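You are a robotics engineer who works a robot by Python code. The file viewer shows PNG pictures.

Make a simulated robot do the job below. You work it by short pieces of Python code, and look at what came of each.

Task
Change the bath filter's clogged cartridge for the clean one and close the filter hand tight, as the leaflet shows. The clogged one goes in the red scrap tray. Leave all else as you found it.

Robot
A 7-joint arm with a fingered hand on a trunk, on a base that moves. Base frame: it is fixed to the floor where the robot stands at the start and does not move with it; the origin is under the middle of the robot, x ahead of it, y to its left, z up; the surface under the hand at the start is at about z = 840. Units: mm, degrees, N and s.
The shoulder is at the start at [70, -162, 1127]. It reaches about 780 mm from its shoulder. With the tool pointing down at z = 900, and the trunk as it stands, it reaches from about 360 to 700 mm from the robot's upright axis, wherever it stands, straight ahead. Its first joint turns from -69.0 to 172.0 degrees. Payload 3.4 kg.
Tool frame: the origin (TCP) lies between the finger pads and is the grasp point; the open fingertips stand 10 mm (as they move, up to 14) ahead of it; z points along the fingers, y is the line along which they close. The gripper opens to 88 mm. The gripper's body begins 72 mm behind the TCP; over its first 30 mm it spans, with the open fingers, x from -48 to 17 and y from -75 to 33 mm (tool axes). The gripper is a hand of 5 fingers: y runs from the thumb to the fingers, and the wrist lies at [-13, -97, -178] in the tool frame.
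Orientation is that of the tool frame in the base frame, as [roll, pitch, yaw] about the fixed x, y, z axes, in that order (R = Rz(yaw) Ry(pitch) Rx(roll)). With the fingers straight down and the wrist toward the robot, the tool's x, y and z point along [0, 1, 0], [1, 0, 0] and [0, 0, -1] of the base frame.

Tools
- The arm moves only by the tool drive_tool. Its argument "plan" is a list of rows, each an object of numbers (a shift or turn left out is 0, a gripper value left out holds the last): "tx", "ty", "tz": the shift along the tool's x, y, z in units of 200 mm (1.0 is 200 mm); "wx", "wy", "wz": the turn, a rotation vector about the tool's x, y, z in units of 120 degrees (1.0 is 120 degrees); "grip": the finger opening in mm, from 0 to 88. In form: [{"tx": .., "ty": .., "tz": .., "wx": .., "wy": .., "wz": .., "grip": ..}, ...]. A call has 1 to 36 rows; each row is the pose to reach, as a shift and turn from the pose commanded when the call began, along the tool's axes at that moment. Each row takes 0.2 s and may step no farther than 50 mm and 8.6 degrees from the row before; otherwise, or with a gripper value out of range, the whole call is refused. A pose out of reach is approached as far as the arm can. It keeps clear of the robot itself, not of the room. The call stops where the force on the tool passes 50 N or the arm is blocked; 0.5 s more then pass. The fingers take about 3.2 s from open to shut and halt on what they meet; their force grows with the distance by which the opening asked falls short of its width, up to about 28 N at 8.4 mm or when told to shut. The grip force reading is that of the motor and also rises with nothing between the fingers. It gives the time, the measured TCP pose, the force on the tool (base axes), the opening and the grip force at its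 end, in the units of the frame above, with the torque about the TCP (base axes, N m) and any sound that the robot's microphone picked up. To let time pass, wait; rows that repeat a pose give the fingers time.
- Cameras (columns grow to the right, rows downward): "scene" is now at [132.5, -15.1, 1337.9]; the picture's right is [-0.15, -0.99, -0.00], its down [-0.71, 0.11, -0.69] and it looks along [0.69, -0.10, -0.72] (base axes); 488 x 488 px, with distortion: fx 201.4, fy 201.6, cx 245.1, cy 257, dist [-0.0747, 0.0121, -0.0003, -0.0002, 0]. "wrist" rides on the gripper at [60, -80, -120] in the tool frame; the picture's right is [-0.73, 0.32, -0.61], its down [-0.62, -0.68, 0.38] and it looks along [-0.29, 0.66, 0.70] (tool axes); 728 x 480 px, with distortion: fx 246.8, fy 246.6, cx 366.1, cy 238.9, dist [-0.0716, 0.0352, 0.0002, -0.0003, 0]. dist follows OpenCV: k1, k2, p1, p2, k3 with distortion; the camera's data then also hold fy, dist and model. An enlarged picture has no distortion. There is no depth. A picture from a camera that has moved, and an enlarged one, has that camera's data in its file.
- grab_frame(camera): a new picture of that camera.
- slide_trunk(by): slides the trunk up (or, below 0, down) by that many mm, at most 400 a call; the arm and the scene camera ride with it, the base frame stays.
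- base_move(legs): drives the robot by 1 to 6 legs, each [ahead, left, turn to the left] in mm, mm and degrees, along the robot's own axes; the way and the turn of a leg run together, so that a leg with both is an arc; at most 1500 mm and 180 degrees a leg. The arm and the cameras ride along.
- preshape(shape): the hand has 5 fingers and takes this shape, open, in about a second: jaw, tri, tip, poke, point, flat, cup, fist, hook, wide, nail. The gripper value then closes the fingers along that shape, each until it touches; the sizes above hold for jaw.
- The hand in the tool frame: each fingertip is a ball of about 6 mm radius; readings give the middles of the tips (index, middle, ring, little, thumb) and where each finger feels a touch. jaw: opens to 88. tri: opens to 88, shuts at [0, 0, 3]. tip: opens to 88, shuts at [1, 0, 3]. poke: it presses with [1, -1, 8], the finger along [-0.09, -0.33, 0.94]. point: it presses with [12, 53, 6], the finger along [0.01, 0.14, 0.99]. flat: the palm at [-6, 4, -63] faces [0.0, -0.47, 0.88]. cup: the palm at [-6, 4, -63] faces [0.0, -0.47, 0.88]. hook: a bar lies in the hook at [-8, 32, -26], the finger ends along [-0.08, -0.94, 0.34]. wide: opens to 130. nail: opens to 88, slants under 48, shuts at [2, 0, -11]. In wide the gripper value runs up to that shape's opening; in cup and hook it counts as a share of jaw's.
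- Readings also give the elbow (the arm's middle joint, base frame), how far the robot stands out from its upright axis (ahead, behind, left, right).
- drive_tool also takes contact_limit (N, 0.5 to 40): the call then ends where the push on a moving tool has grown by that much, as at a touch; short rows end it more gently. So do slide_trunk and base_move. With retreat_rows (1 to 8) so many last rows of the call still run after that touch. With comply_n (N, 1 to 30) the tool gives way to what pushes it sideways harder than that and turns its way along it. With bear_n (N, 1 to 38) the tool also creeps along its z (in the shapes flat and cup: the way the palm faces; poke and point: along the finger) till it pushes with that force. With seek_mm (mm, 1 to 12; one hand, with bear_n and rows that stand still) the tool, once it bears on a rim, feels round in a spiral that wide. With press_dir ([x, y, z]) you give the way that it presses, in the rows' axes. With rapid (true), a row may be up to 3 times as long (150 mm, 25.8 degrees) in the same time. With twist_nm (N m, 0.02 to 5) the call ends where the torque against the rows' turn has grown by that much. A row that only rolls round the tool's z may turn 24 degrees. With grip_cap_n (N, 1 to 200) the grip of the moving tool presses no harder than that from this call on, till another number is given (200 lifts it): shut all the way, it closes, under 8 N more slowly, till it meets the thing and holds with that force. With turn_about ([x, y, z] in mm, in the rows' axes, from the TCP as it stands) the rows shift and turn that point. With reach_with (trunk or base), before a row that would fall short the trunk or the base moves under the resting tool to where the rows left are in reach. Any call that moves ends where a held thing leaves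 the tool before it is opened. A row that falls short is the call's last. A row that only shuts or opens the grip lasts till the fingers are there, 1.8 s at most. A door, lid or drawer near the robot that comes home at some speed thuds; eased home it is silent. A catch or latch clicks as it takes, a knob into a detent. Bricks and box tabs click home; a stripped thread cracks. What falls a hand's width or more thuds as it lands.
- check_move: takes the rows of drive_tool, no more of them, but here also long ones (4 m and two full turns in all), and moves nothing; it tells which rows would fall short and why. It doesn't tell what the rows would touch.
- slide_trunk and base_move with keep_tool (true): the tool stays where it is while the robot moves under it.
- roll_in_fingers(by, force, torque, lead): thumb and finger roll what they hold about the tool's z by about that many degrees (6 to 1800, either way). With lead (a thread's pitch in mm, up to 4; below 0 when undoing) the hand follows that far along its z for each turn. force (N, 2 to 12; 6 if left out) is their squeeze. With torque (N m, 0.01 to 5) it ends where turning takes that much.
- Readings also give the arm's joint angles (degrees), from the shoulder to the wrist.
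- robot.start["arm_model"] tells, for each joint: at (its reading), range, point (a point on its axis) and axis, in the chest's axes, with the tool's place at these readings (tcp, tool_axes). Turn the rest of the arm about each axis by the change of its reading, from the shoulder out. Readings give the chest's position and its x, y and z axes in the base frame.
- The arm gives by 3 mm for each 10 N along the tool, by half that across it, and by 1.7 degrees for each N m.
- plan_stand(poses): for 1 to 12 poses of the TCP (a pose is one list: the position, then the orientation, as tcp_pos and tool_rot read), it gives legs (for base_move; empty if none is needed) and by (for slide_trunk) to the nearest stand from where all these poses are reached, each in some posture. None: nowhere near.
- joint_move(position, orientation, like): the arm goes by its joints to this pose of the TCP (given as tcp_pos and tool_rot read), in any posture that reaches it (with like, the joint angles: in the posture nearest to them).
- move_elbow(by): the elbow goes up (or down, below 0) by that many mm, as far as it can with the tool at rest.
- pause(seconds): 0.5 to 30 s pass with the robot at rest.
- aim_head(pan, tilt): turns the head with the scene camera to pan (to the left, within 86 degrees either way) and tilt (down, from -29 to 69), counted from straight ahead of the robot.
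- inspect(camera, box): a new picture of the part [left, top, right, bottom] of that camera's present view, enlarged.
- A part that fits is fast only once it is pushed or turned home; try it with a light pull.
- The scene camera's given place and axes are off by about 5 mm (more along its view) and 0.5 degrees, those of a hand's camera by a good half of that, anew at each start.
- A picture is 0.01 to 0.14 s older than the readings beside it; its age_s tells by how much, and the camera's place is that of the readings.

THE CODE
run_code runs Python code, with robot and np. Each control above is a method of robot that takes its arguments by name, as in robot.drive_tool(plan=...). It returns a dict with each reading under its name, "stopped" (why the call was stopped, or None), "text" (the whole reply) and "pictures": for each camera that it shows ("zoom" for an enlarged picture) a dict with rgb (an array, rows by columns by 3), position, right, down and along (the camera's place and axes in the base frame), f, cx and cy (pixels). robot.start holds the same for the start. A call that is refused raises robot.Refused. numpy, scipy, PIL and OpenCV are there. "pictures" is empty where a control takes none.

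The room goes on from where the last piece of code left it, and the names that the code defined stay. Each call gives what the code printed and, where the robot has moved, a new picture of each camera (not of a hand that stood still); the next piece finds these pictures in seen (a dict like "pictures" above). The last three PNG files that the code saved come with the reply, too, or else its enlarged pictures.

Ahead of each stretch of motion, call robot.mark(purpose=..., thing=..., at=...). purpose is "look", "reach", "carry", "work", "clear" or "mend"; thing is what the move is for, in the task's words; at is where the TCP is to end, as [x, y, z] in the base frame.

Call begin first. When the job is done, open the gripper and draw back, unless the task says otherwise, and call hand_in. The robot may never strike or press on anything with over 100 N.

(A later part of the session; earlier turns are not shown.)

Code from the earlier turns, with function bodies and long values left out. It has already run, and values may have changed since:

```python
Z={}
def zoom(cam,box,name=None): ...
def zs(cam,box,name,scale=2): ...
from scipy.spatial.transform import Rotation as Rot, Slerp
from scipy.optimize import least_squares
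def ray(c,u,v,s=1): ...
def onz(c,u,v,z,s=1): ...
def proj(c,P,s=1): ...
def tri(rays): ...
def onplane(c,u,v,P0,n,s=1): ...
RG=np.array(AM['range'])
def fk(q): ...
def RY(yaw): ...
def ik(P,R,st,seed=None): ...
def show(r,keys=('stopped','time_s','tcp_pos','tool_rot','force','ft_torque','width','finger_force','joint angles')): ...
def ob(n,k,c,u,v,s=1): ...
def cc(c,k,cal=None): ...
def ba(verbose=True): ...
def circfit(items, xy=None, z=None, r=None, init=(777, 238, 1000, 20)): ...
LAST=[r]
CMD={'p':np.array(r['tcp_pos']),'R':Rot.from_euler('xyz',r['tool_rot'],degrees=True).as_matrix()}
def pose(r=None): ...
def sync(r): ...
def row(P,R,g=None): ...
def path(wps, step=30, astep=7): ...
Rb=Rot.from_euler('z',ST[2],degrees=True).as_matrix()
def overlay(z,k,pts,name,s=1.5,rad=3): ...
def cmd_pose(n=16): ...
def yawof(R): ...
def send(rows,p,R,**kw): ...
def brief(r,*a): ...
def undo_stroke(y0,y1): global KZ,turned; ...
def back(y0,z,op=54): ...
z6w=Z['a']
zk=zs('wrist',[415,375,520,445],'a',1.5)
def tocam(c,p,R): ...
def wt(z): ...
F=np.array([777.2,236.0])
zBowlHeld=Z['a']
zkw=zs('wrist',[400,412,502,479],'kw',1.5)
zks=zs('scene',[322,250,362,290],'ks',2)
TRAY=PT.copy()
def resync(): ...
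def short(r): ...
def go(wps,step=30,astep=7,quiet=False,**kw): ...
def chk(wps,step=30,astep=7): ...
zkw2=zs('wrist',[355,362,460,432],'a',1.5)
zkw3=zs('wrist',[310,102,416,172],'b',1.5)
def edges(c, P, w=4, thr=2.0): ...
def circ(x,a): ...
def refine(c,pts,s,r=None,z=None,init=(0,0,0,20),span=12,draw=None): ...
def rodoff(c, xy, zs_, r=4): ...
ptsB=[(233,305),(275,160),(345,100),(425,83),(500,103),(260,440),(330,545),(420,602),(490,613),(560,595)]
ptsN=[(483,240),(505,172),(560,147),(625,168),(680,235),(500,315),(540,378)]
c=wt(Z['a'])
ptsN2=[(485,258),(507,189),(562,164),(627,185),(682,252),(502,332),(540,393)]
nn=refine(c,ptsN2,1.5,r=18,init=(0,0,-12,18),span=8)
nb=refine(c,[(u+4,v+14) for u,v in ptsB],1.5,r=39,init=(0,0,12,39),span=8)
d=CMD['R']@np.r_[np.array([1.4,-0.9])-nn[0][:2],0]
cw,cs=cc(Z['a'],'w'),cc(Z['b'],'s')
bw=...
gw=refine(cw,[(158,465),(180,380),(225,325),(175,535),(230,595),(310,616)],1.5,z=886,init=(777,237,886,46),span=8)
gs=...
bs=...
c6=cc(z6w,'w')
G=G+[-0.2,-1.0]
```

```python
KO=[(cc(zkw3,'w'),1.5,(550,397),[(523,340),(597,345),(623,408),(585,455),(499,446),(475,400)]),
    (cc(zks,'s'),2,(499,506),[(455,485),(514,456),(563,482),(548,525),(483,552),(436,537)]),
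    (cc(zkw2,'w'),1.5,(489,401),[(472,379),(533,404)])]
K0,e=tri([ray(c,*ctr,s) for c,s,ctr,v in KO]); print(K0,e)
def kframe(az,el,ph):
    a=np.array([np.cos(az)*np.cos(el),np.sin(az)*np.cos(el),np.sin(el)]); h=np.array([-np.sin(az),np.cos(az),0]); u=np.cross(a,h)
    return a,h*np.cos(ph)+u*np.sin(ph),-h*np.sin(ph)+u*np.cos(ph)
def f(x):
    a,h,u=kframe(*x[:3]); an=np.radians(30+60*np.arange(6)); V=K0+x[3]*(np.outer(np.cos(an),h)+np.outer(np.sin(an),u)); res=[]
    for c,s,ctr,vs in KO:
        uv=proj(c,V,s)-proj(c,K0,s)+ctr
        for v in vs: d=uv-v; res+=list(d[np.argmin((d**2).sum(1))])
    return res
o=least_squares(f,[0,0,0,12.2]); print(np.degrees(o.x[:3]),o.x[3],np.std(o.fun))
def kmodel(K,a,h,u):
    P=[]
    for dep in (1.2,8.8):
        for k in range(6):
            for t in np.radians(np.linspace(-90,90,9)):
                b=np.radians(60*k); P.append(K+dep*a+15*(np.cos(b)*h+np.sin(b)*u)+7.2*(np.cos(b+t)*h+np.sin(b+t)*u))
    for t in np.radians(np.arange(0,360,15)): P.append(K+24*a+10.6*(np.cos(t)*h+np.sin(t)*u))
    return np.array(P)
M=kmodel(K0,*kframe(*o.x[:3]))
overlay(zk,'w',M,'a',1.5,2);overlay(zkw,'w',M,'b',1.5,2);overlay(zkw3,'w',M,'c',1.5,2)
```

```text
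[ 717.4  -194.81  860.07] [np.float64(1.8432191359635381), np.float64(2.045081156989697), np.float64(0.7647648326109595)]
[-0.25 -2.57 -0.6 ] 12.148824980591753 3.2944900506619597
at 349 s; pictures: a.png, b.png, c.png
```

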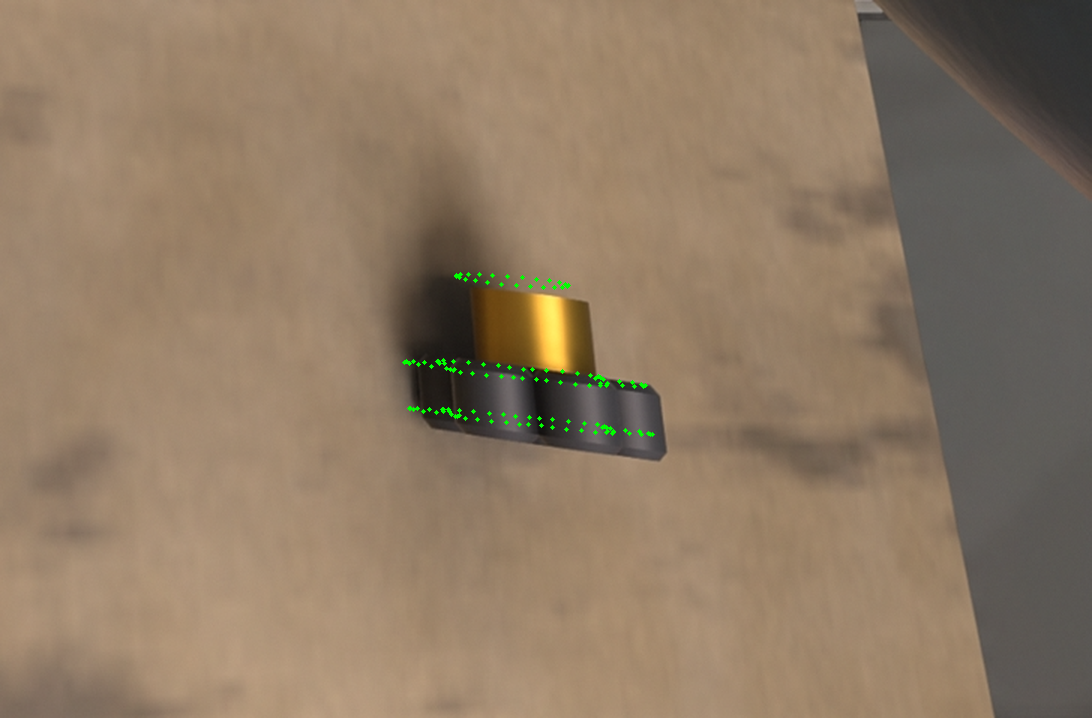

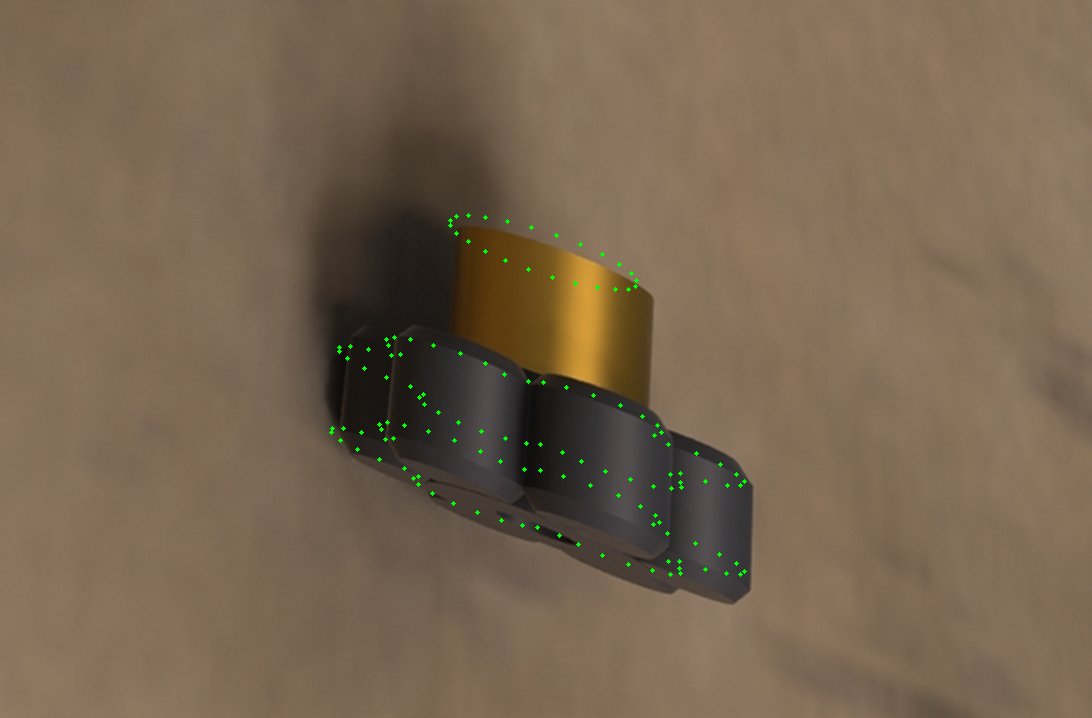

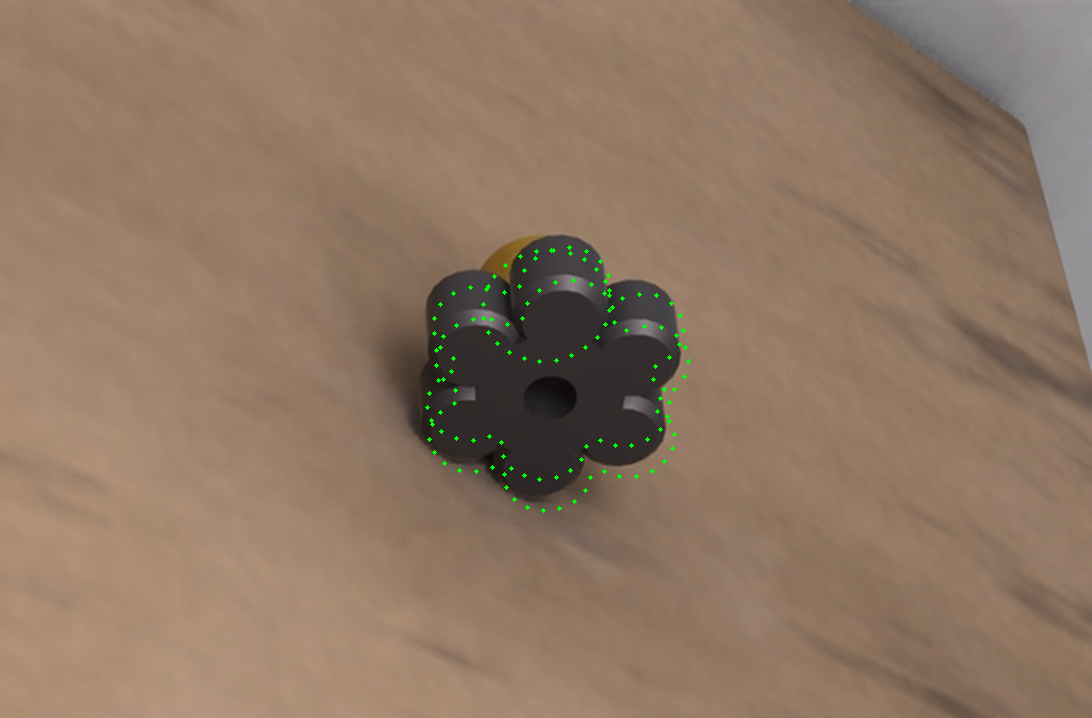

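```python
KC=np.array([722.2,-195.3,861.3])
def pickR(al,az=0):
    a=np.radians(al); z=np.array([np.sin(a),0,-np.cos(a)]); y=np.array([0,-1.,0]); return Rot.from_euler('z',az,degrees=True).as_matrix()@np.c_[np.cross(y,z),y,z]
Rp=pickR(43,-1)
def placeR(yaw): return pickR(43-90,yaw)
def arm_pts(q,st):
    Rb=Rot.from_euler('z',st[2],degrees=True).as_matrix(); return (fk(q)[2]@Rb.T)+[st[0],st[1],st[3]]
def ik2(P,R,st,seed):
    Rb=Rot.from_euler('z',st[2],degrees=True).as_matrix(); p=Rb.T@(np.array(P)-[st[0],st[1],st[3]]);Rr=Rb.T@R; q=np.array(seed,float)
    for w in (1,.2,.02):
        def f(x):
            a,b,_=fk(x); return np.r_[a-p,200*Rot.from_matrix(b@Rr.T).as_rotvec(),w*(x-seed)]
        o=least_squares(f,np.clip(q,RG[:,0]+.1,RG[:,1]-.1),bounds=(RG[:,0],RG[:,1]),max_nfev=60); q=o.x
    return q,np.linalg.norm(o.fun[:6])
for zt in (1264,1180):
    st=(17,225,42.3,zt); q=np.array(LAST[0]['joint angles']); print(st)
    for P,R in [([740,50,1050],RY(60)),(KC-60*Rp[:,2],Rp),(KC,Rp),([670,-110,860],placeR(70)),([670,-110,860],placeR(90)),([670,-110,862],RY(80))]:
        q,e=ik2(P,R,st,q); A=arm_pts(q,st); print(q.round(),round(e,1),'elbow',A[3].round(),'wrist',A[5].round())
chk([([*F,1075],100,56),([740,100,1070],70),(KC-110*Rp[:,2]+[0,0,40],Rp),(KC,Rp)],step=45,astep=8.5)
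```

```text
(17, 225, 42.3, 1264)
[ 82.  85. -89.  78.  55. -70.  73.] 0.0 elbow [ 420.  -37. 1258.] wrist [ 650.   87. 1228.]
[-27.  51.  36.  66.   5. -51. 131.] 0.0 elbow [ 299.  -73. 1092.] wrist [ 553.  -95. 1027.]
[  1.  52.  23.  34.  -4. -34. 127.] 0.0 elbow [ 366.  -14. 1086.] wrist [593. -96. 983.]
[  7.  57. -12.  54.   4. -71.  43.] 0.0 elbow [ 384.   -4. 1097.] wrist [620.  37. 991.]
[-14.  65.  -8.  69.   6. -58.  46.] 0.0 elbow [ 358.  -55. 1126.] wrist [573.  11. 991.]
[-26.  58.  30.  59.  56. -39.  14.] 0.0 elbow [ 323.  -76. 1116.] wrist [ 572. -106. 1040.]
(17, 225, 42.3, 1180)
[ 113.   85. -107.   78.   57.  -81.   65.] 0.1 elbow [ 421.  -36. 1195.] wrist [ 650.   87. 1228.]
[ 141.  125. -131.   79.   14.  -62.  126.] 0.0 elbow [ 290. -100. 1043.] wrist [ 552.  -95. 1027.]
[ 161.  122. -147.   59.   10.  -52.  125.] 0.0 elbow [ 337.  -65. 1030.] wrist [593. -96. 983.]
[  98.   79. -147.   71.   46.  -66.   69.] 0.0 elbow [ 434.  -17. 1167.] wrist [620.  37. 991.]
[ 101.   93. -142.   84.   24.  -60.   61.] 0.0 elbow [ 389.  -70. 1159.] wrist [573.  11. 991.]
[ 116.  110. -132.   72.   68.  -37.   30.] 0.0 elbow [ 324. -113. 1126.] wrist [ 572. -106. 1040.]
20 would fall short: row 20 (row 20: joint 1, 3 at its end (1 is at the shoulder); short by 24.0 mm and 0.0 degrees; another posture of the arm reaches the last pose; with reach_with the robot looks for a place from which the rows are in reach)
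at 349 s; pictures: scene, wrist
```

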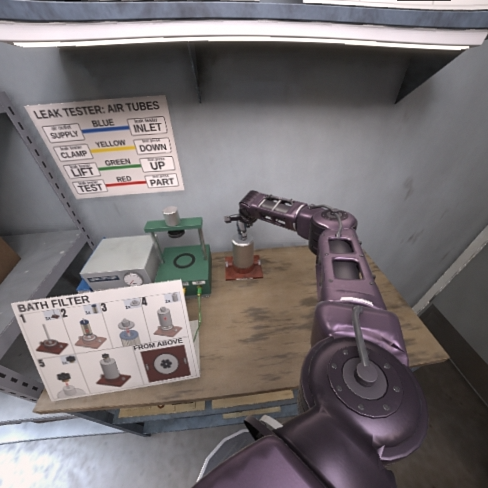

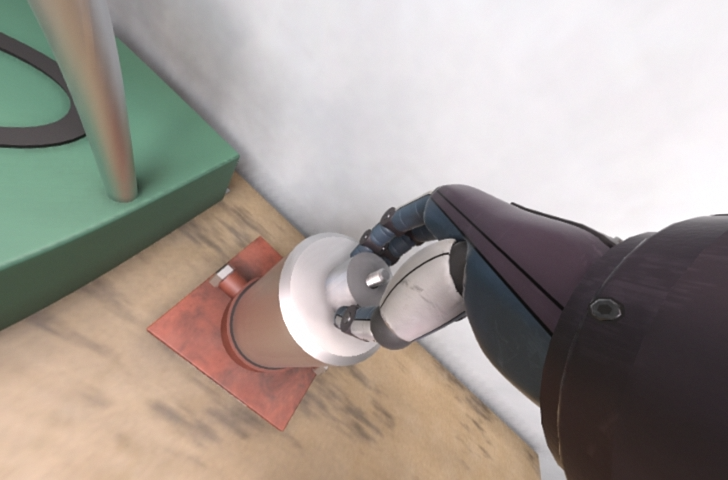

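```python
robot.mark(purpose='clear',thing='bowl of the bath filter',at=[770,200,1085])
r=go([(CMD['p'],None,48)],quiet=True)
r=go([([*F,1045],100,48,11),([*F,1072],100,56,14),([770,200,1085],92,60,20)])
st=(17,225,42.3,1264); qn=np.array(r['joint angles'])
H=KC-60*Rp[:,2]+[0,0,15]
for seed in ([10,62,-15,66,10,-52,140],[30,66,-35,66,15,-52,140]):
    qg,e=ik2(H,Rp,st,np.array(seed,float)); print(qg,e, ik2(KC,Rp,st,qg))
    for t in np.linspace(0,1,7):
        q=qn+(qg-qn)*t; A=arm_pts(q,st); print('  ',(Rb@fk(q)[0]+[17,225,1264]).round(),A[5].round(),A[3].round())
zs('scene',[210,218,276,284],'b',2);
```

```text
{'stopped': None, 'time_s': 352.7, 'tcp_pos': [771.1, 201.6, 1086.3], 'tool_rot': [-179.9, -0.1, 92.1], 'force': [-0.9, 0.7, -0.2], 'ft_torque': [0.0, 0.03, -0.05], 'width': 60.6, 'finger_force': 0.0, 'joint angles': [87.3, 70.6, -86.0, 70.6, 62.9, -63.6, 46.1]}
  + {"joints allow a turn about the tool's z of": [60.0, -60.0]}
[-35.39  56.69  32.78  68.68  10.57 -51.85 139.11] 0.014926255366584448 (array([ -0.66,  54.44,  16.34,  33.73,   0.23, -34.35, 131.82]), np.float64(0.03418705847094394))
   [ 771.  203. 1088.] [ 674.  187. 1265.] [ 461.   32. 1261.]
   [ 774.  215. 1039.] [ 671.  193. 1213.] [ 460.   37. 1221.]
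   [772. 200. 987.] [ 664.  178. 1157.] [ 448.   31. 1179.]
   [766. 150. 937.] [ 650.  139. 1103.] [ 424.   12. 1142.]
   [751.  63. 898.] [ 627.   77. 1059.] [ 389.  -17. 1117.]
   [723. -57. 887.] [ 594.   -5. 1035.] [ 347.  -53. 1109.]
   [ 681. -195.  920.] [ 553.  -95. 1042.] [ 303.  -91. 1123.]
[-35.98  57.2   32.28  68.68  10.95 -51.72 139.99] 0.021337756429621022 (array([ -0.76,  54.64,  15.68,  33.73,   0.61, -34.35, 132.25]), np.float64(0.03449552357661064))
   [ 771.  203. 1088.] [ 674.  187. 1265.] [ 461.   32. 1261.]
   [ 773.  214. 1038.] [ 671.  193. 1212.] [ 460.   37. 1221.]
   [772. 198. 985.] [ 664.  177. 1156.] [ 447.   30. 1179.]
   [765. 148. 935.] [ 650.  137. 1101.] [ 423.   11. 1143.]
   [750.  60. 897.] [ 626.   75. 1057.] [ 389.  -18. 1118.]
   [722. -59. 886.] [ 593.   -6. 1034.] [ 347.  -55. 1111.]
   [ 681. -195.  920.] [ 553.  -95. 1042.] [ 304.  -92. 1126.]
at 353 s; pictures: scene, wrist, b.png
```

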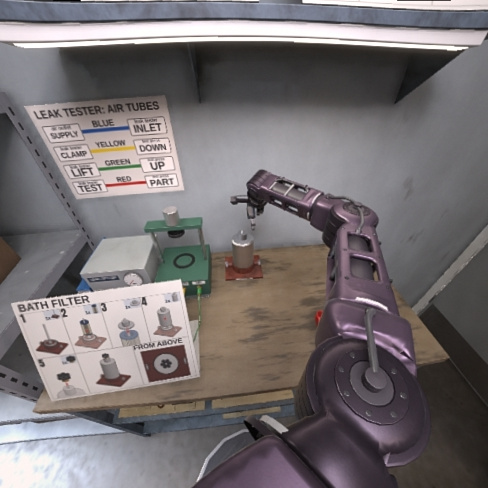

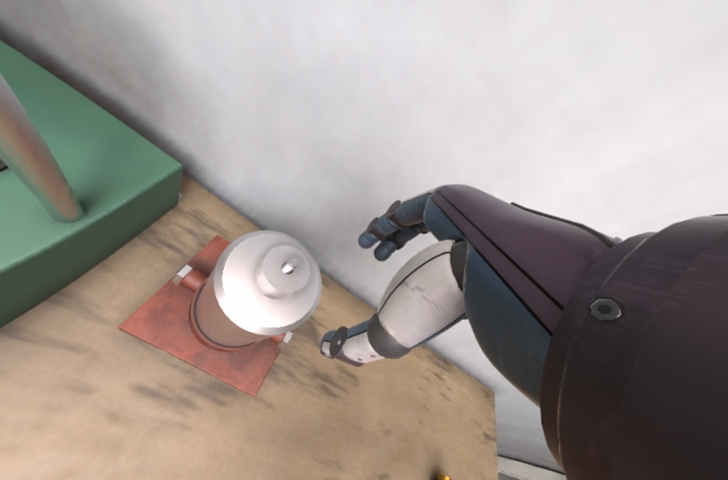

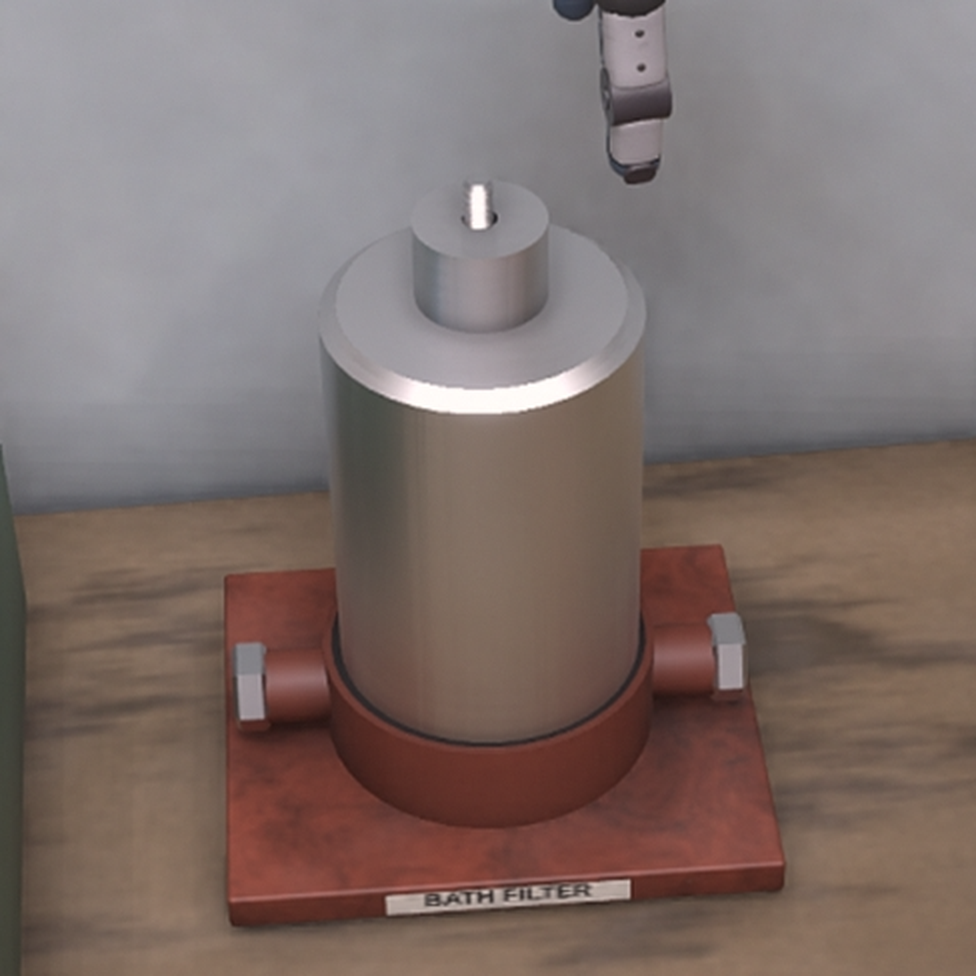

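```python
PK=np.array([670,-110,860.])
tail=[(KC-50*Rp[:,2],Rp),(KC+6*Rp[:,2],Rp),(KC+[-10,10,25],Rp),(PK+[0,0,25],placeR(85)),(PK-[0,0,5],placeR(85))]
for mid in ([([750,80,1050],85),([720,-100,960],60)],[([750,80,1050],90),([720,-120,930],75)],[([730,80,1050],75),([670,-100,950],30)],[([730,80,1050],pickR(30,70)),([690,-100,950],pickR(43,30))],[([730,80,1050],92),([660,-100,920],70)]):
    chk(mid+tail,step=60,astep=14)
```

```text
25 would fall short: row 12, 13, 14, 15, 16, 17 (row 12: joint 3, 7 at its end (1 is at the shoulder); short by 7.0 mm and 3.0 degrees; another posture of the arm reaches the last pose; with reach_with the robot looks for a place from which the rows are in reach)
26 would fall short: row 13, 14, 15, 16, 17, 18 (row 13: joint 3, 7 at its end (1 is at the shoulder); short by 14.0 mm and 12.0 degrees; another posture of the arm reaches the last pose; with reach_with the robot looks for a place from which the rows are in reach)
23 would fall short: row 11, 12, 13, 14, 15 (row 11: joint 3, 7 at its end (1 is at the shoulder); short by 22.0 mm and 11.0 degrees; another posture of the arm reaches the last pose; with reach_with the robot looks for a place from which the rows are in reach)
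22 every row is in reach
25 would fall short: row 14, 21, 22, 23, 24, 25 (row 14: joint 1, 3 at its end (1 is at the shoulder); short by 26.0 mm and 0.0 degrees; another posture of the arm reaches the last pose; with reach_with the robot looks for a place from which the rows are in reach)
at 353 s; pictures: scene, wrist
```

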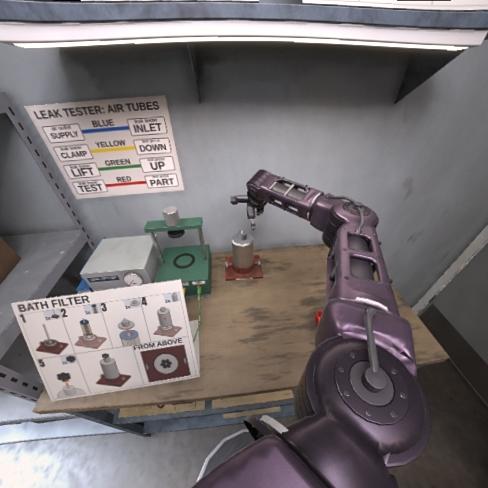

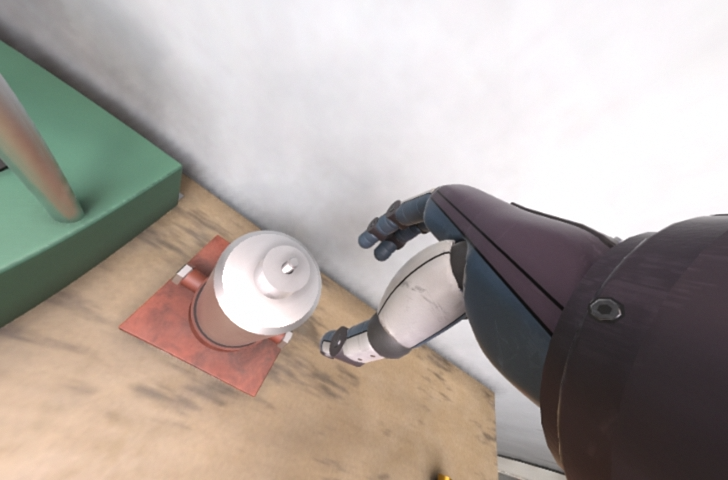

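```python
mid=[([730,80,1050],pickR(30,70),70,35),([690,-100,950],pickR(43,30),64,38)]
H=KC-50*Rp[:,2]
chk(mid+[(H,Rp,62,25),(KC+6*Rp[:,2],Rp)],astep=7.5)
robot.mark(purpose='mend',thing='star knob of the bath filter',at=(KC-3*Rp[:,2]).tolist())
r=robot.preshape(shape='tip'); LAST[0]=r
r=go(mid+[(H,Rp,62,25)],astep=7.5); print(r['elbow'])
zs('wrist',[250,230,430,390],'a',1.5); zs('scene',[310,235,376,301],'b',2);
```

```text
18 would fall short: row 18 (row 18: joint 1, 3 at its end (1 is at the shoulder); short by 27.0 mm and 0.0 degrees; another posture of the arm reaches the last pose; with reach_with the robot looks for a place from which the rows are in reach)
{'stopped': None, 'time_s': 358.7, 'tcp_pos': [687.7, -194.7, 898.8], 'tool_rot': [180.0, -42.8, -0.8], 'force': [-0.5, 0.0, 0.6], 'ft_torque': [0.01, -0.02, 0.0], 'width': 63.8, 'finger_force': 0.1, 'joint angles': [158.5, 130.9, -143.1, 62.8, 2.0, -49.5, 126.6]}
  + {"joints allow a turn about the tool's z of": [40.0, -50.0]}
[304.8, -58.8, 1079.3]
at 359 s; pictures: scene, wrist, a.png, b.png
```

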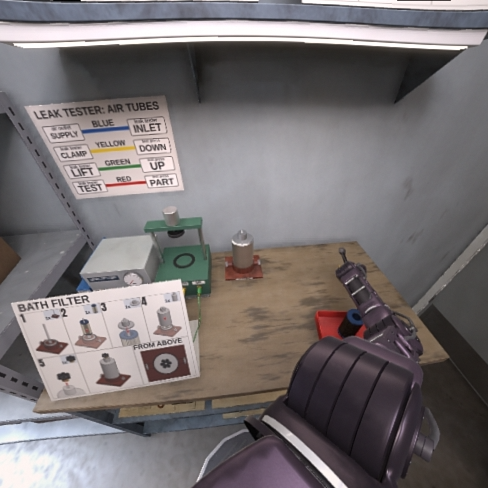

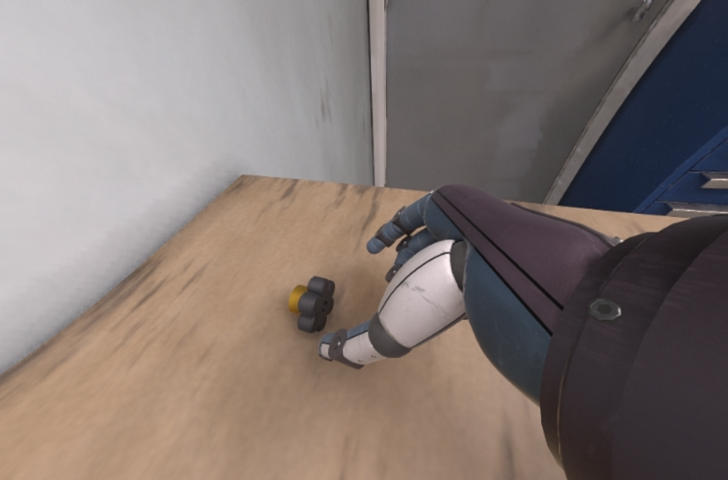

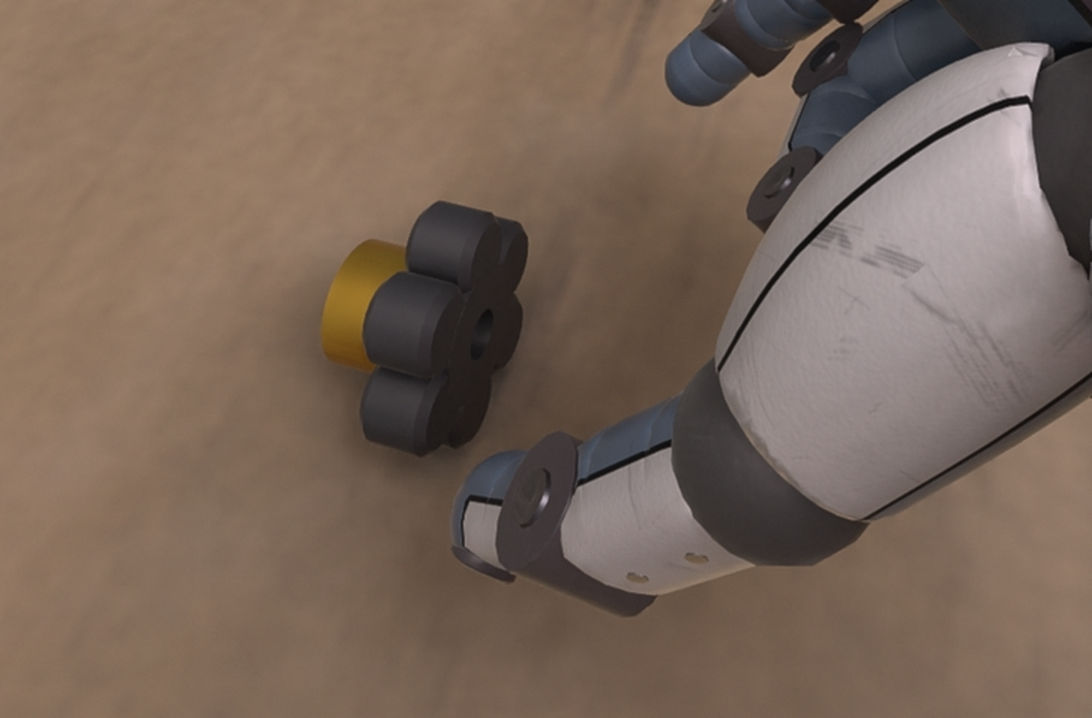

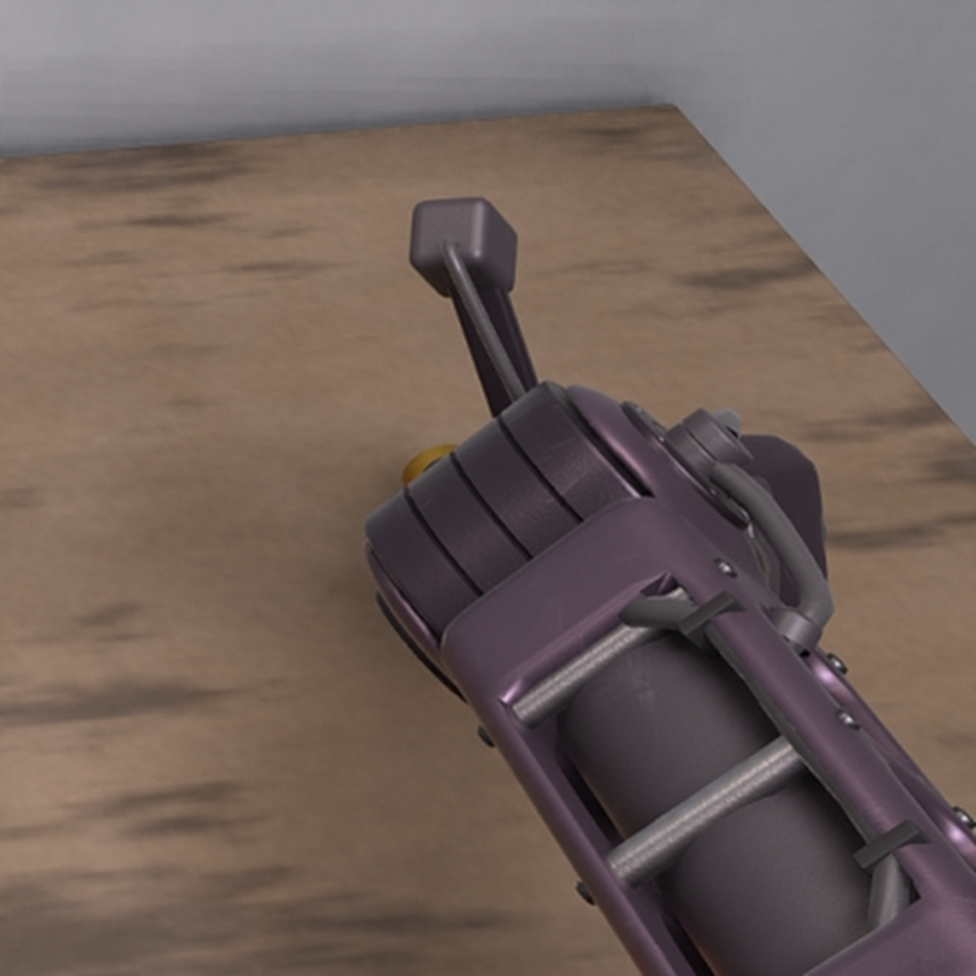

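```python
zk4=Z['a']; c=cc(zk4,'w')
for zz in (860,861.3,862.5): print(onz(c,482,335,zz,1.5))
print(tri([ray(c,482,335,1.5),ray(cc(zkw3,'w'),550,397,1.5),ray(cc(zkw,'w'),556,536,1.5),ray(cc(zkw2,'w'),489,401,1.5),ray(cc(zks,'s'),499,506,2)]))
def kmodel(K,a,h,u):
    P=[]
    for dep,rr in ((0,5.9),(1.2,7.1),(10.4,7.1)):
        for k in range(6):
            for t in np.radians(np.linspace(-90,90,9)):
                b=np.radians(60*k); P.append(K+dep*a+15*(np.cos(b)*h+np.sin(b)*u)+rr*(np.cos(b+t)*h+np.sin(b+t)*u))
    for t in np.radians(np.arange(0,360,15)): P.append(K+24*a+10.6*(np.cos(t)*h+np.sin(t)*u))
    return np.array(P)
zz_=zoom('wrist',[260,268,362,335]); K1=onz(c,482,335,861.3,1.5)
overlay(zz_,'w',kmodel(K1,*kframe(np.radians(-1),0,0)),'a',1.5,2)
chk([(KC-3*Rp[:,2],Rp,62,8)])
chk([(KC+2*Rp[:,2],Rp,62,8),(KC+[-5,5,20],Rp,0,8),(PK+[0,0,25],placeR(85)),(PK-[0,0,5],placeR(85))],astep=7)
```

```text
[ 717.84 -191.96  860.  ]
[ 717.32 -191.34  861.3 ]
[ 716.84 -190.77  862.5 ]
(array([ 716.2 , -193.07,  862.27]), [np.float64(2.210818542490711), np.float64(1.2948886323779918), np.float64(2.140240322170441), np.float64(1.2400695087045934), np.float64(2.773094826650167)])
6 would fall short: row 4, 5, 6 (row 4: joint 1, 3 at its end (1 is at the shoulder); short by 5.0 mm and 0.0 degrees; another posture of the arm reaches the last pose; with reach_with the robot looks for a place from which the rows are in reach)
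28 would fall short: row 4, 5, 6, 7, 8, 9, 10, 11, 12, 13, 14, 15, 16, 17, 18, 19, 20, 21, 22, 23, 24, 25, 26, 27, 28 (row 4: joint 1, 3 at its end (1 is at the shoulder); short by 3.0 mm and 0.0 degrees; another posture of the arm reaches the last pose; with reach_with the robot looks for a place from which the rows are in reach)
at 359 s; pictures: scene, wrist, a.png
```

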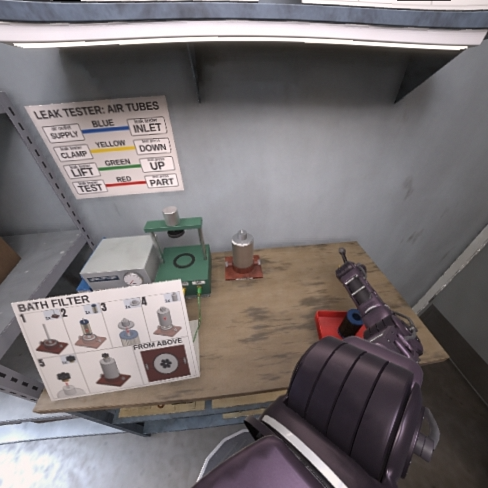

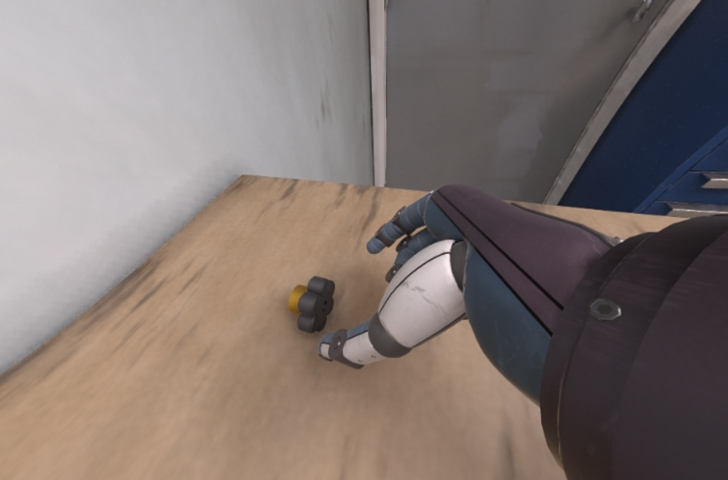

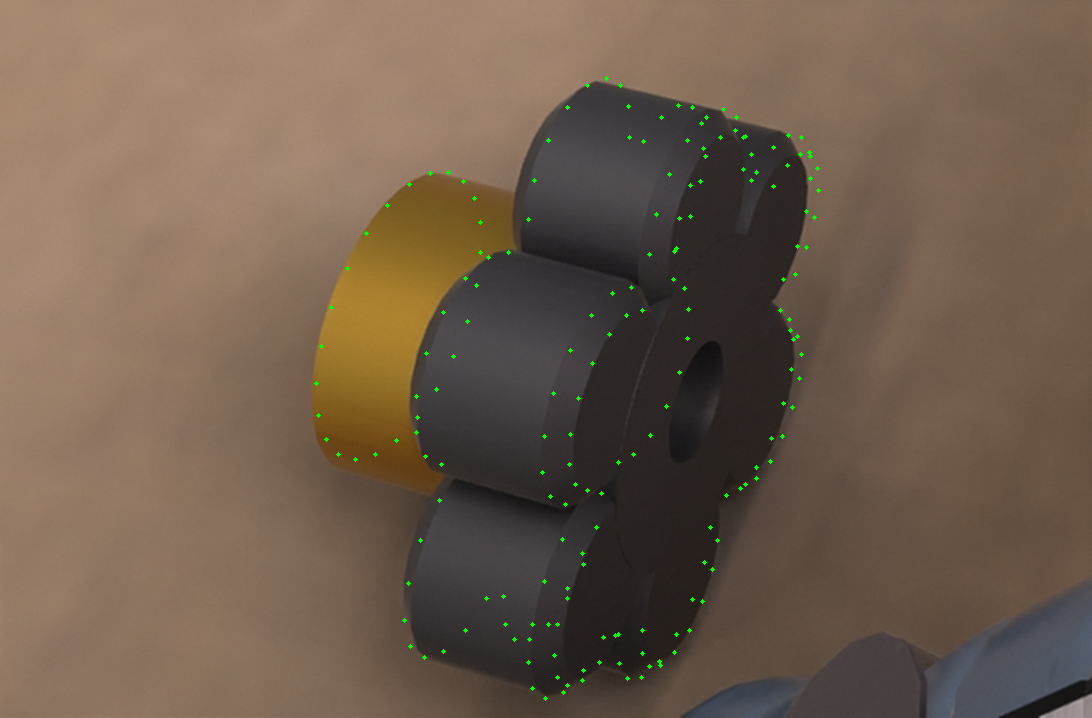

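```python
def ikq(P,R,st,seed,j,val):
    Rb=Rot.from_euler('z',st[2],degrees=True).as_matrix(); p=Rb.T@(np.array(P)-[st[0],st[1],st[3]]);Rr=Rb.T@R
    def f(x):
        a,b,_=fk(x); return np.r_[a-p,200*Rot.from_matrix(b@Rr.T).as_rotvec(),5*(x[j]-val)]
    o=least_squares(f,np.array(seed,float),max_nfev=60); return o.x,np.linalg.norm(o.fun)
def clear(A):
    t=np.linspace(0,1,30)[:,None]; L=A[3]+(A[5]-A[3])*t; h=np.maximum(np.linalg.norm(L[:,:2]-TRAY,axis=1)-28,0); return np.hypot(h,L[:,2]-945).min()
qn=np.array(LAST[0]['joint angles']); print(clear(arm_pts(qn,(17,225,42.3,1264))),LAST[0]['chest position'])
for zt in (1230,1200,1170,1140):
    st=(17,225,42.3,zt); q=qn; print(zt)
    for v in (160,145,130,110,90,70,50):
        q,e=ikq(KC,Rp,st,q,0,v); A=arm_pts(q,st); print('  ',q.round(),round(e,1),A[3].round(),round(clear(A)))
```

```text
93.92943376108327 [16.5, 223.4, 1264.6]
1230
   [ 160.  112. -180.   50.   19.  -40.  152.] 5.8 [ 360.  -66. 1113.] 91
   [ 146.  106. -180.   58.   23.  -39.  164.] 21.7 [ 359.  -82. 1146.] 98
   [ 131.   97. -180.   62.   28.  -35.  177.] 33.0 [ 374.  -81. 1183.] 109
   [ 109.   84. -180.   62.   34.  -29.  195.] 34.2 [ 411.  -48. 1214.] 121
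   [  89.   73. -180.   56.   39.  -22.  212.] 18.9 [ 441.   -4. 1201.] 123
   [  70.   73. -158.   47.   44.  -22.  203.] 0.0 [ 435.   -6. 1172.] 118
   [  50.   79. -120.   47.   40.  -28.  188.] 0.0 [ 417.  -30. 1166.] 114
1200
   [ 160.  119. -157.   55.   12.  -48.  134.] 0.0 [ 344.  -66. 1060.] 73
   [ 145.  102. -180.   58.   28.  -41.  162.] 6.4 [ 369.  -79. 1131.] 98
   [ 130.   94. -180.   61.   32.  -36.  175.] 14.4 [ 383.  -74. 1164.] 107
   [ 110.   83. -180.   60.   38.  -30.  192.] 12.7 [ 415.  -43. 1187.] 117
   [  90.   79. -166.   55.   41.  -27.  195.] 0.0 [ 426.  -28. 1173.] 116
   [  70.   84. -134.   55.   39.  -31.  184.] 0.0 [ 411.  -45. 1165.] 113
   [  50.   86. -110.   55.   38.  -33.  181.] 0.0 [ 406.  -51. 1161.] 111
1170
   [ 160.  122. -144.   61.   10.  -53.  123.] 0.0 [ 335.  -66. 1020.] 55
   [ 145.  110. -157.   61.   22.  -49.  143.] 0.0 [ 348.  -86. 1076.] 78
   [ 130.   99. -166.   61.   32.  -42.  161.] 0.0 [ 372.  -82. 1123.] 97
   [ 110.   93. -159.   61.   36.  -38.  171.] 0.0 [ 388.  -71. 1145.] 105
   [  90.   91. -141.   61.   37.  -37.  173.] 0.0 [ 392.  -68. 1149.] 106
   [  70.   91. -122.   61.   38.  -37.  174.] 0.0 [ 393.  -67. 1150.] 107
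   [  50.   91. -103.   61.   38.  -36.  174.] 0.0 [ 394.  -66. 1151.] 107
1140
   [ 160.  123. -137.   65.    9.  -58.  117.] 0.0 [332. -67. 989.] 41
   [ 145.  114. -144.   65.   20.  -55.  133.] 0.0 [ 336.  -90. 1035.] 61
   [ 130.  107. -147.   65.   28.  -51.  145.] 0.0 [ 348.  -96. 1075.] 78
   [ 110.  100. -141.   65.   33.  -46.  156.] 0.0 [ 362.  -92. 1107.] 90
   [  90.   97. -129.   65.   36.  -43.  162.] 0.0 [ 372.  -86. 1123.] 96
   [  70.   96. -113.   65.   38.  -41.  165.] 0.0 [ 378.  -81. 1132.] 100
   [ 50.  95. -97.  65.  39. -40. 168.] 0.0 [ 383.  -77. 1138.] 102
at 359 s; pictures: none, as the robot has not moved
```

```python
st=(17,224,42.3,1264); O=np.array([17,224,1264.])
def sim(qa,qb,n=7):
    for t in np.linspace(0,1,n):
        q=qa+(qb-qa)*t; A=arm_pts(q,st); print('  ',(Rb@fk(q)[0]+O).round(),'wrist',A[5].round(),'elbow',A[3].round(),round(clear(A)))
H2=KC-50*Rp[:,2]+[0,0,15]
for v in (-25,-35,-40):
    qg,e=ikq(H2,Rp,st,[-25,55,25,62,8,-48,135],0,v); print('goal',qg.round(),e)
qg,e=ikq(H2,Rp,st,[-25,65,0,62,20,-40,160],6,160); print('goal',qg.round(),e); sim(qn,qg)
for P,R in [(H2+[0,0,40],pickR(43,20)),(H2+[10,10,50],pickR(50,20))]:
    qm,e=ikq(P,R,st,[60,90,-100,70,30,-40,165],0,60); print('mid',P,qm.round(),e); sim(qn,qm); print(); sim(qm,qg)
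```

```text
goal [-25.  51.  37.  65.   5. -51. 128.] 6.396132935302606e-13
goal [-35.  60.  26.  65.  12. -50. 145.] 3.528888486777971e-13
goal [-40.  66.  21.  65.  16. -48. 153.] 1.0460482225366019e-10
goal [-44.  70.  16.  65.  19. -46. 160.] 6.768493416014523e-13
   [ 688. -194.  900.] wrist [ 559.  -95. 1021.] elbow [ 305.  -61. 1080.] 94
   [ 662. -341. 1080.] wrist [ 537. -198. 1151.] elbow [ 286. -124. 1177.] 219
   [ 720. -312. 1240.] wrist [ 575. -173. 1267.] elbow [ 317. -124. 1263.] 320
   [ 803. -191. 1263.] wrist [ 632.  -84. 1284.] elbow [ 369.  -88. 1292.] 344
   [ 838.  -92. 1157.] wrist [ 658.  -14. 1209.] elbow [ 404.  -57. 1259.] 300
   [ 795.  -89. 1007.] wrist [ 632.  -16. 1102.] elbow [ 393.  -60. 1202.] 215
   [ 688. -195.  913.] wrist [ 559.  -96. 1034.] elbow [ 337.  -96. 1174.] 122
mid [ 688.11 -194.7   952.87] [  60.  100. -121.   69.   -3.  -20.  202.] 1.2884287689882042e-10
   [ 688. -194.  900.] wrist [ 559.  -95. 1021.] elbow [ 305.  -61. 1080.] 94
   [ 675. -254.  948.] wrist [ 538. -141. 1046.] elbow [ 290.  -98. 1121.] 118
   [ 677. -281.  996.] wrist [ 528. -168. 1075.] elbow [ 287. -120. 1167.] 151
   [ 689. -278. 1028.] wrist [ 529. -177. 1098.] elbow [ 296. -128. 1210.] 175
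   [ 703. -255. 1032.] wrist [ 534. -172. 1108.] elbow [ 314. -124. 1243.] 184
   [ 706. -223. 1006.] wrist [ 538. -160. 1100.] elbow [ 337. -112. 1262.] 175
   [ 688. -195.  953.] wrist [ 532. -148. 1074.] elbow [ 360.  -97. 1266.] 148

   [ 688. -195.  953.] wrist [ 532. -148. 1074.] elbow [ 360.  -97. 1266.] 148
   [ 738. -138.  968.] wrist [ 572. -100. 1078.] elbow [ 384.  -77. 1260.] 165
   [763. -90. 961.] wrist [ 592.  -56. 1065.] elbow [ 398.  -63. 1242.] 174
   [766. -65. 940.] wrist [ 597.  -28. 1047.] elbow [ 400.  -57. 1217.] 169
   [753. -75. 918.] wrist [ 591.  -25. 1030.] elbow [ 389.  -61. 1193.] 153
   [ 727. -120.  905.] wrist [ 578.  -48. 1023.] elbow [ 367.  -75. 1177.] 132
   [ 688. -195.  913.] wrist [ 559.  -96. 1034.] elbow [ 337.  -96. 1174.] 122
mid [ 698.11 -184.7   962.87] [  60.   99. -122.   70.  -17.  -25.  220.] 2.672606256470711e-13
   [ 688. -194.  900.] wrist [ 559.  -95. 1021.] elbow [ 305.  -61. 1080.] 94
   [ 675. -257.  953.] wrist [ 538. -140. 1046.] elbow [ 290.  -98. 1121.] 118
   [ 679. -283. 1006.] wrist [ 529. -165. 1074.] elbow [ 288. -120. 1167.] 150
   [ 694. -278. 1041.] wrist [ 530. -173. 1097.] elbow [ 297. -127. 1210.] 173
   [ 710. -251. 1047.] wrist [ 535. -167. 1104.] elbow [ 316. -123. 1243.] 180
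   [ 715. -216. 1019.] wrist [ 537. -155. 1094.] elbow [ 339. -111. 1261.] 169
   [ 698. -185.  963.] wrist [ 529. -143. 1068.] elbow [ 362.  -95. 1264.] 139

   [ 698. -185.  963.] wrist [ 529. -143. 1068.] elbow [ 362.  -95. 1264.] 139
   [ 745. -130.  978.] wrist [ 568.  -95. 1071.] elbow [ 385.  -76. 1258.] 158
   [768. -85. 970.] wrist [ 589.  -53. 1060.] elbow [ 398.  -62. 1240.] 168
   [770. -64. 949.] wrist [ 594.  -26. 1042.] elbow [ 399.  -57. 1215.] 166
   [756. -76. 924.] wrist [ 589.  -23. 1027.] elbow [ 389.  -61. 1192.] 151
   [ 728. -122.  908.] wrist [ 577.  -47. 1022.] elbow [ 367.  -75. 1177.] 131
   [ 688. -195.  913.] wrist [ 559.  -96. 1034.] elbow [ 337.  -96. 1174.] 122
at 359 s; pictures: none, as the robot has not moved
```

```python
p0=Rb@fk(qn)[0]+O
for dz,al,az in [(30,43,-1),(40,50,-1),(45,55,-1),(60,55,0)]:
  for v in (165,158):
    P=H+[10,0,dz]; R=pickR(al,az); qm,e=ikq(P,R,st,[-25,75,-10,62,20,-40,160],6,v)
    T=np.array([Rb@fk(qn+(qm-qn)*t)[0]+O for t in np.linspace(0,1,21)])
    print(P,al,qm.round(),round(e,1),'far',np.linalg.norm(T-P,axis=1).max().round(),'low',T[:,2].min().round())
for qm in ([0,85,-55,66,25,-40,165],[10,80,-65,55,30,-35,166],[20,75,-85,50,30,-35,166]):
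    qm=np.array(qm,float); sim(qn,qm); print(Rot.from_matrix(Rb@fk(qm)[1]).as_euler('xyz',degrees=True))
```

```text
[ 698.11 -194.7   927.87] 43 [-50.  76.  14.  65.  24. -44. 165.] 0.0 far 353.0 low 900.0
[ 698.11 -194.7   927.87] 43 [-45.  72.  18.  65.  22. -46. 158.] 0.0 far 359.0 low 900.0
[ 698.11 -194.7   937.87] 50 [-46.  67.  23.  68.  11. -47. 165.] 0.0 far 365.0 low 900.0
[ 698.11 -194.7   937.87] 50 [-42.  63.  26.  68.   9. -48. 158.] 0.0 far 375.0 low 900.0
[ 698.11 -194.7   942.87] 55 [-42.  61.  27.  69.   1. -46. 165.] 0.0 far 379.0 low 900.0
[ 698.11 -194.7   942.87] 55 [-38.  58.  31.  69.  -0. -47. 158.] 0.0 far 394.0 low 900.0
[ 698.11 -194.7   957.87] 55 [-48.  63.  31.  72.   4. -47. 165.] 0.0 far 365.0 low 900.0
[ 698.11 -194.7   957.87] 55 [-43.  59.  34.  72.   2. -47. 158.] 0.0 far 378.0 low 900.0
   [ 688. -194.  900.] wrist [ 559.  -95. 1021.] elbow [ 305.  -61. 1080.] 94
   [ 656. -309. 1001.] wrist [ 533. -178. 1094.] elbow [ 284. -115. 1151.] 167
   [ 677. -333. 1106.] wrist [ 544. -194. 1172.] elbow [ 295. -131. 1224.] 246
   [ 729. -285. 1154.] wrist [ 580. -159. 1208.] elbow [ 329. -117. 1273.] 285
   [ 771. -211. 1116.] wrist [ 611. -104. 1184.] elbow [ 369.  -89. 1284.] 273
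   [ 765. -154. 1011.] wrist [ 612.  -65. 1110.] elbow [ 395.  -67. 1258.] 217
   [ 694. -146.  884.] wrist [ 568.  -60. 1018.] elbow [ 394.  -62. 1215.] 125
[170.49 -28.48  21.07]
   [ 688. -194.  900.] wrist [ 559.  -95. 1021.] elbow [ 305.  -61. 1080.] 94
   [ 662. -307.  995.] wrist [ 537. -177. 1091.] elbow [ 290. -112. 1150.] 165
   [ 684. -333. 1095.] wrist [ 552. -196. 1164.] elbow [ 305. -126. 1219.] 241
   [ 735. -292. 1139.] wrist [ 588. -165. 1198.] elbow [ 340. -111. 1263.] 278
   [ 777. -224. 1101.] wrist [ 621. -116. 1173.] elbow [ 378.  -82. 1269.] 267
   [ 772. -171.  996.] wrist [ 622.  -79. 1097.] elbow [ 402.  -58. 1239.] 210
   [ 701. -164.  866.] wrist [ 578.  -76. 1001.] elbow [ 397.  -52. 1189.] 117
[174.18 -31.99  13.41]
   [ 688. -194.  900.] wrist [ 559.  -95. 1021.] elbow [ 305.  -61. 1080.] 94
   [ 667. -298.  985.] wrist [ 543. -170. 1083.] elbow [ 296. -109. 1148.] 158
   [ 688. -324. 1070.] wrist [ 558. -188. 1145.] elbow [ 314. -120. 1214.] 225
   [ 734. -290. 1103.] wrist [ 592. -161. 1170.] elbow [ 350. -104. 1254.] 256
   [ 768. -230. 1061.] wrist [ 620. -116. 1140.] elbow [ 388.  -74. 1255.] 240
   [ 755. -183.  955.] wrist [ 615.  -81. 1060.] elbow [ 409.  -47. 1220.] 180
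   [ 672. -175.  823.] wrist [561. -76. 960.] elbow [ 401.  -36. 1165.] 82
[168.61 -23.49  18.97]
at 359 s; pictures: none, as the robot has not moved
```

```python
H2=H+[0,3,10]
qg,e=ikq(H2,Rp,st,[-25,55,25,62,8,-48,135],0,-30); print(qg.round(),ikq(KC,Rp,st,qg,6,135)[0].round())
for qm in ([65,92,-125,68,25,-40,162],[65,92,-115,68,20,-45,150]):
    qm=np.array(qm,float); sim(qn,qm); print(Rot.from_matrix(Rb@fk(qm)[1]).as_euler('xyz',degrees=True)); sim(qm,qg); print()
```

```text
[-30.  56.  29.  65.   9. -50. 139.] [ -1.  56.  12.  34.   3. -35. 135.]
   [ 688. -194.  900.] wrist [ 559.  -95. 1021.] elbow [ 305.  -61. 1080.] 94
   [ 674. -249.  943.] wrist [ 546. -136. 1052.] elbow [ 296.  -96. 1124.] 125
   [ 676. -274.  984.] wrist [ 545. -155. 1083.] elbow [ 300. -116. 1171.] 160
   [ 687. -272. 1009.] wrist [ 553. -153. 1104.] elbow [ 315. -119. 1212.] 183
   [ 699. -251. 1008.] wrist [ 563. -138. 1106.] elbow [ 339. -110. 1240.] 187
   [ 701. -222.  976.] wrist [ 567. -116. 1086.] elbow [ 365.  -93. 1251.] 170
   [ 680. -196.  920.] wrist [ 558.  -95. 1047.] elbow [ 387.  -73. 1245.] 133
[163.47 -22.77  25.28]
   [ 680. -196.  920.] wrist [ 558.  -95. 1047.] elbow [ 387.  -73. 1245.] 133
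   [ 737. -105.  923.] wrist [ 596.  -29. 1047.] elbow [ 407.  -51. 1229.] 171
   [763. -30. 914.] wrist [ 612.   24. 1039.] elbow [ 415.  -35. 1202.] 189
   [767.   7. 901.] wrist [ 614.   50. 1028.] elbow [ 409.  -29. 1171.] 184
   [759.  -7. 891.] wrist [ 608.   40. 1018.] elbow [ 389.  -36. 1141.] 160
   [736. -75. 889.] wrist [ 592.   -9. 1016.] elbow [ 355.  -55. 1120.] 128
   [ 688. -192.  908.] wrist [ 559.  -93. 1029.] elbow [ 311.  -82. 1114.] 108

   [ 688. -194.  900.] wrist [ 559.  -95. 1021.] elbow [ 305.  -61. 1080.] 94
   [ 674. -255.  952.] wrist [ 547. -139. 1059.] elbow [ 296.  -97. 1125.] 131
   [ 678. -282. 1004.] wrist [ 549. -157. 1097.] elbow [ 301. -116. 1172.] 173
   [ 696. -278. 1039.] wrist [ 561. -153. 1125.] elbow [ 316. -119. 1214.] 203
   [ 717. -251. 1046.] wrist [ 577. -131. 1131.] elbow [ 340. -109. 1243.] 214
   [ 730. -212. 1020.] wrist [ 588. -101. 1113.] elbow [ 367.  -91. 1254.] 204
   [ 722. -173.  962.] wrist [ 586.  -71. 1073.] elbow [ 391.  -71. 1248.] 173
[155.76 -19.98  34.78]
   [ 722. -173.  962.] wrist [ 586.  -71. 1073.] elbow [ 391.  -71. 1248.] 173
   [767. -89. 964.] wrist [ 616.  -10. 1074.] elbow [ 410.  -49. 1232.] 203
   [785. -24. 950.] wrist [ 627.   35. 1063.] elbow [ 417.  -33. 1205.] 210
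   [783.   6. 929.] wrist [ 625.   54. 1047.] elbow [ 410.  -29. 1173.] 196
   [768. -12. 909.] wrist [ 615.   39. 1032.] elbow [ 389.  -36. 1142.] 167
   [739. -80. 898.] wrist [ 595.  -11. 1022.] elbow [ 355.  -55. 1120.] 132
   [ 688. -192.  908.] wrist [ 559.  -93. 1029.] elbow [ 311.  -82. 1114.] 108
at 359 s; pictures: none, as the robot has not moved
```

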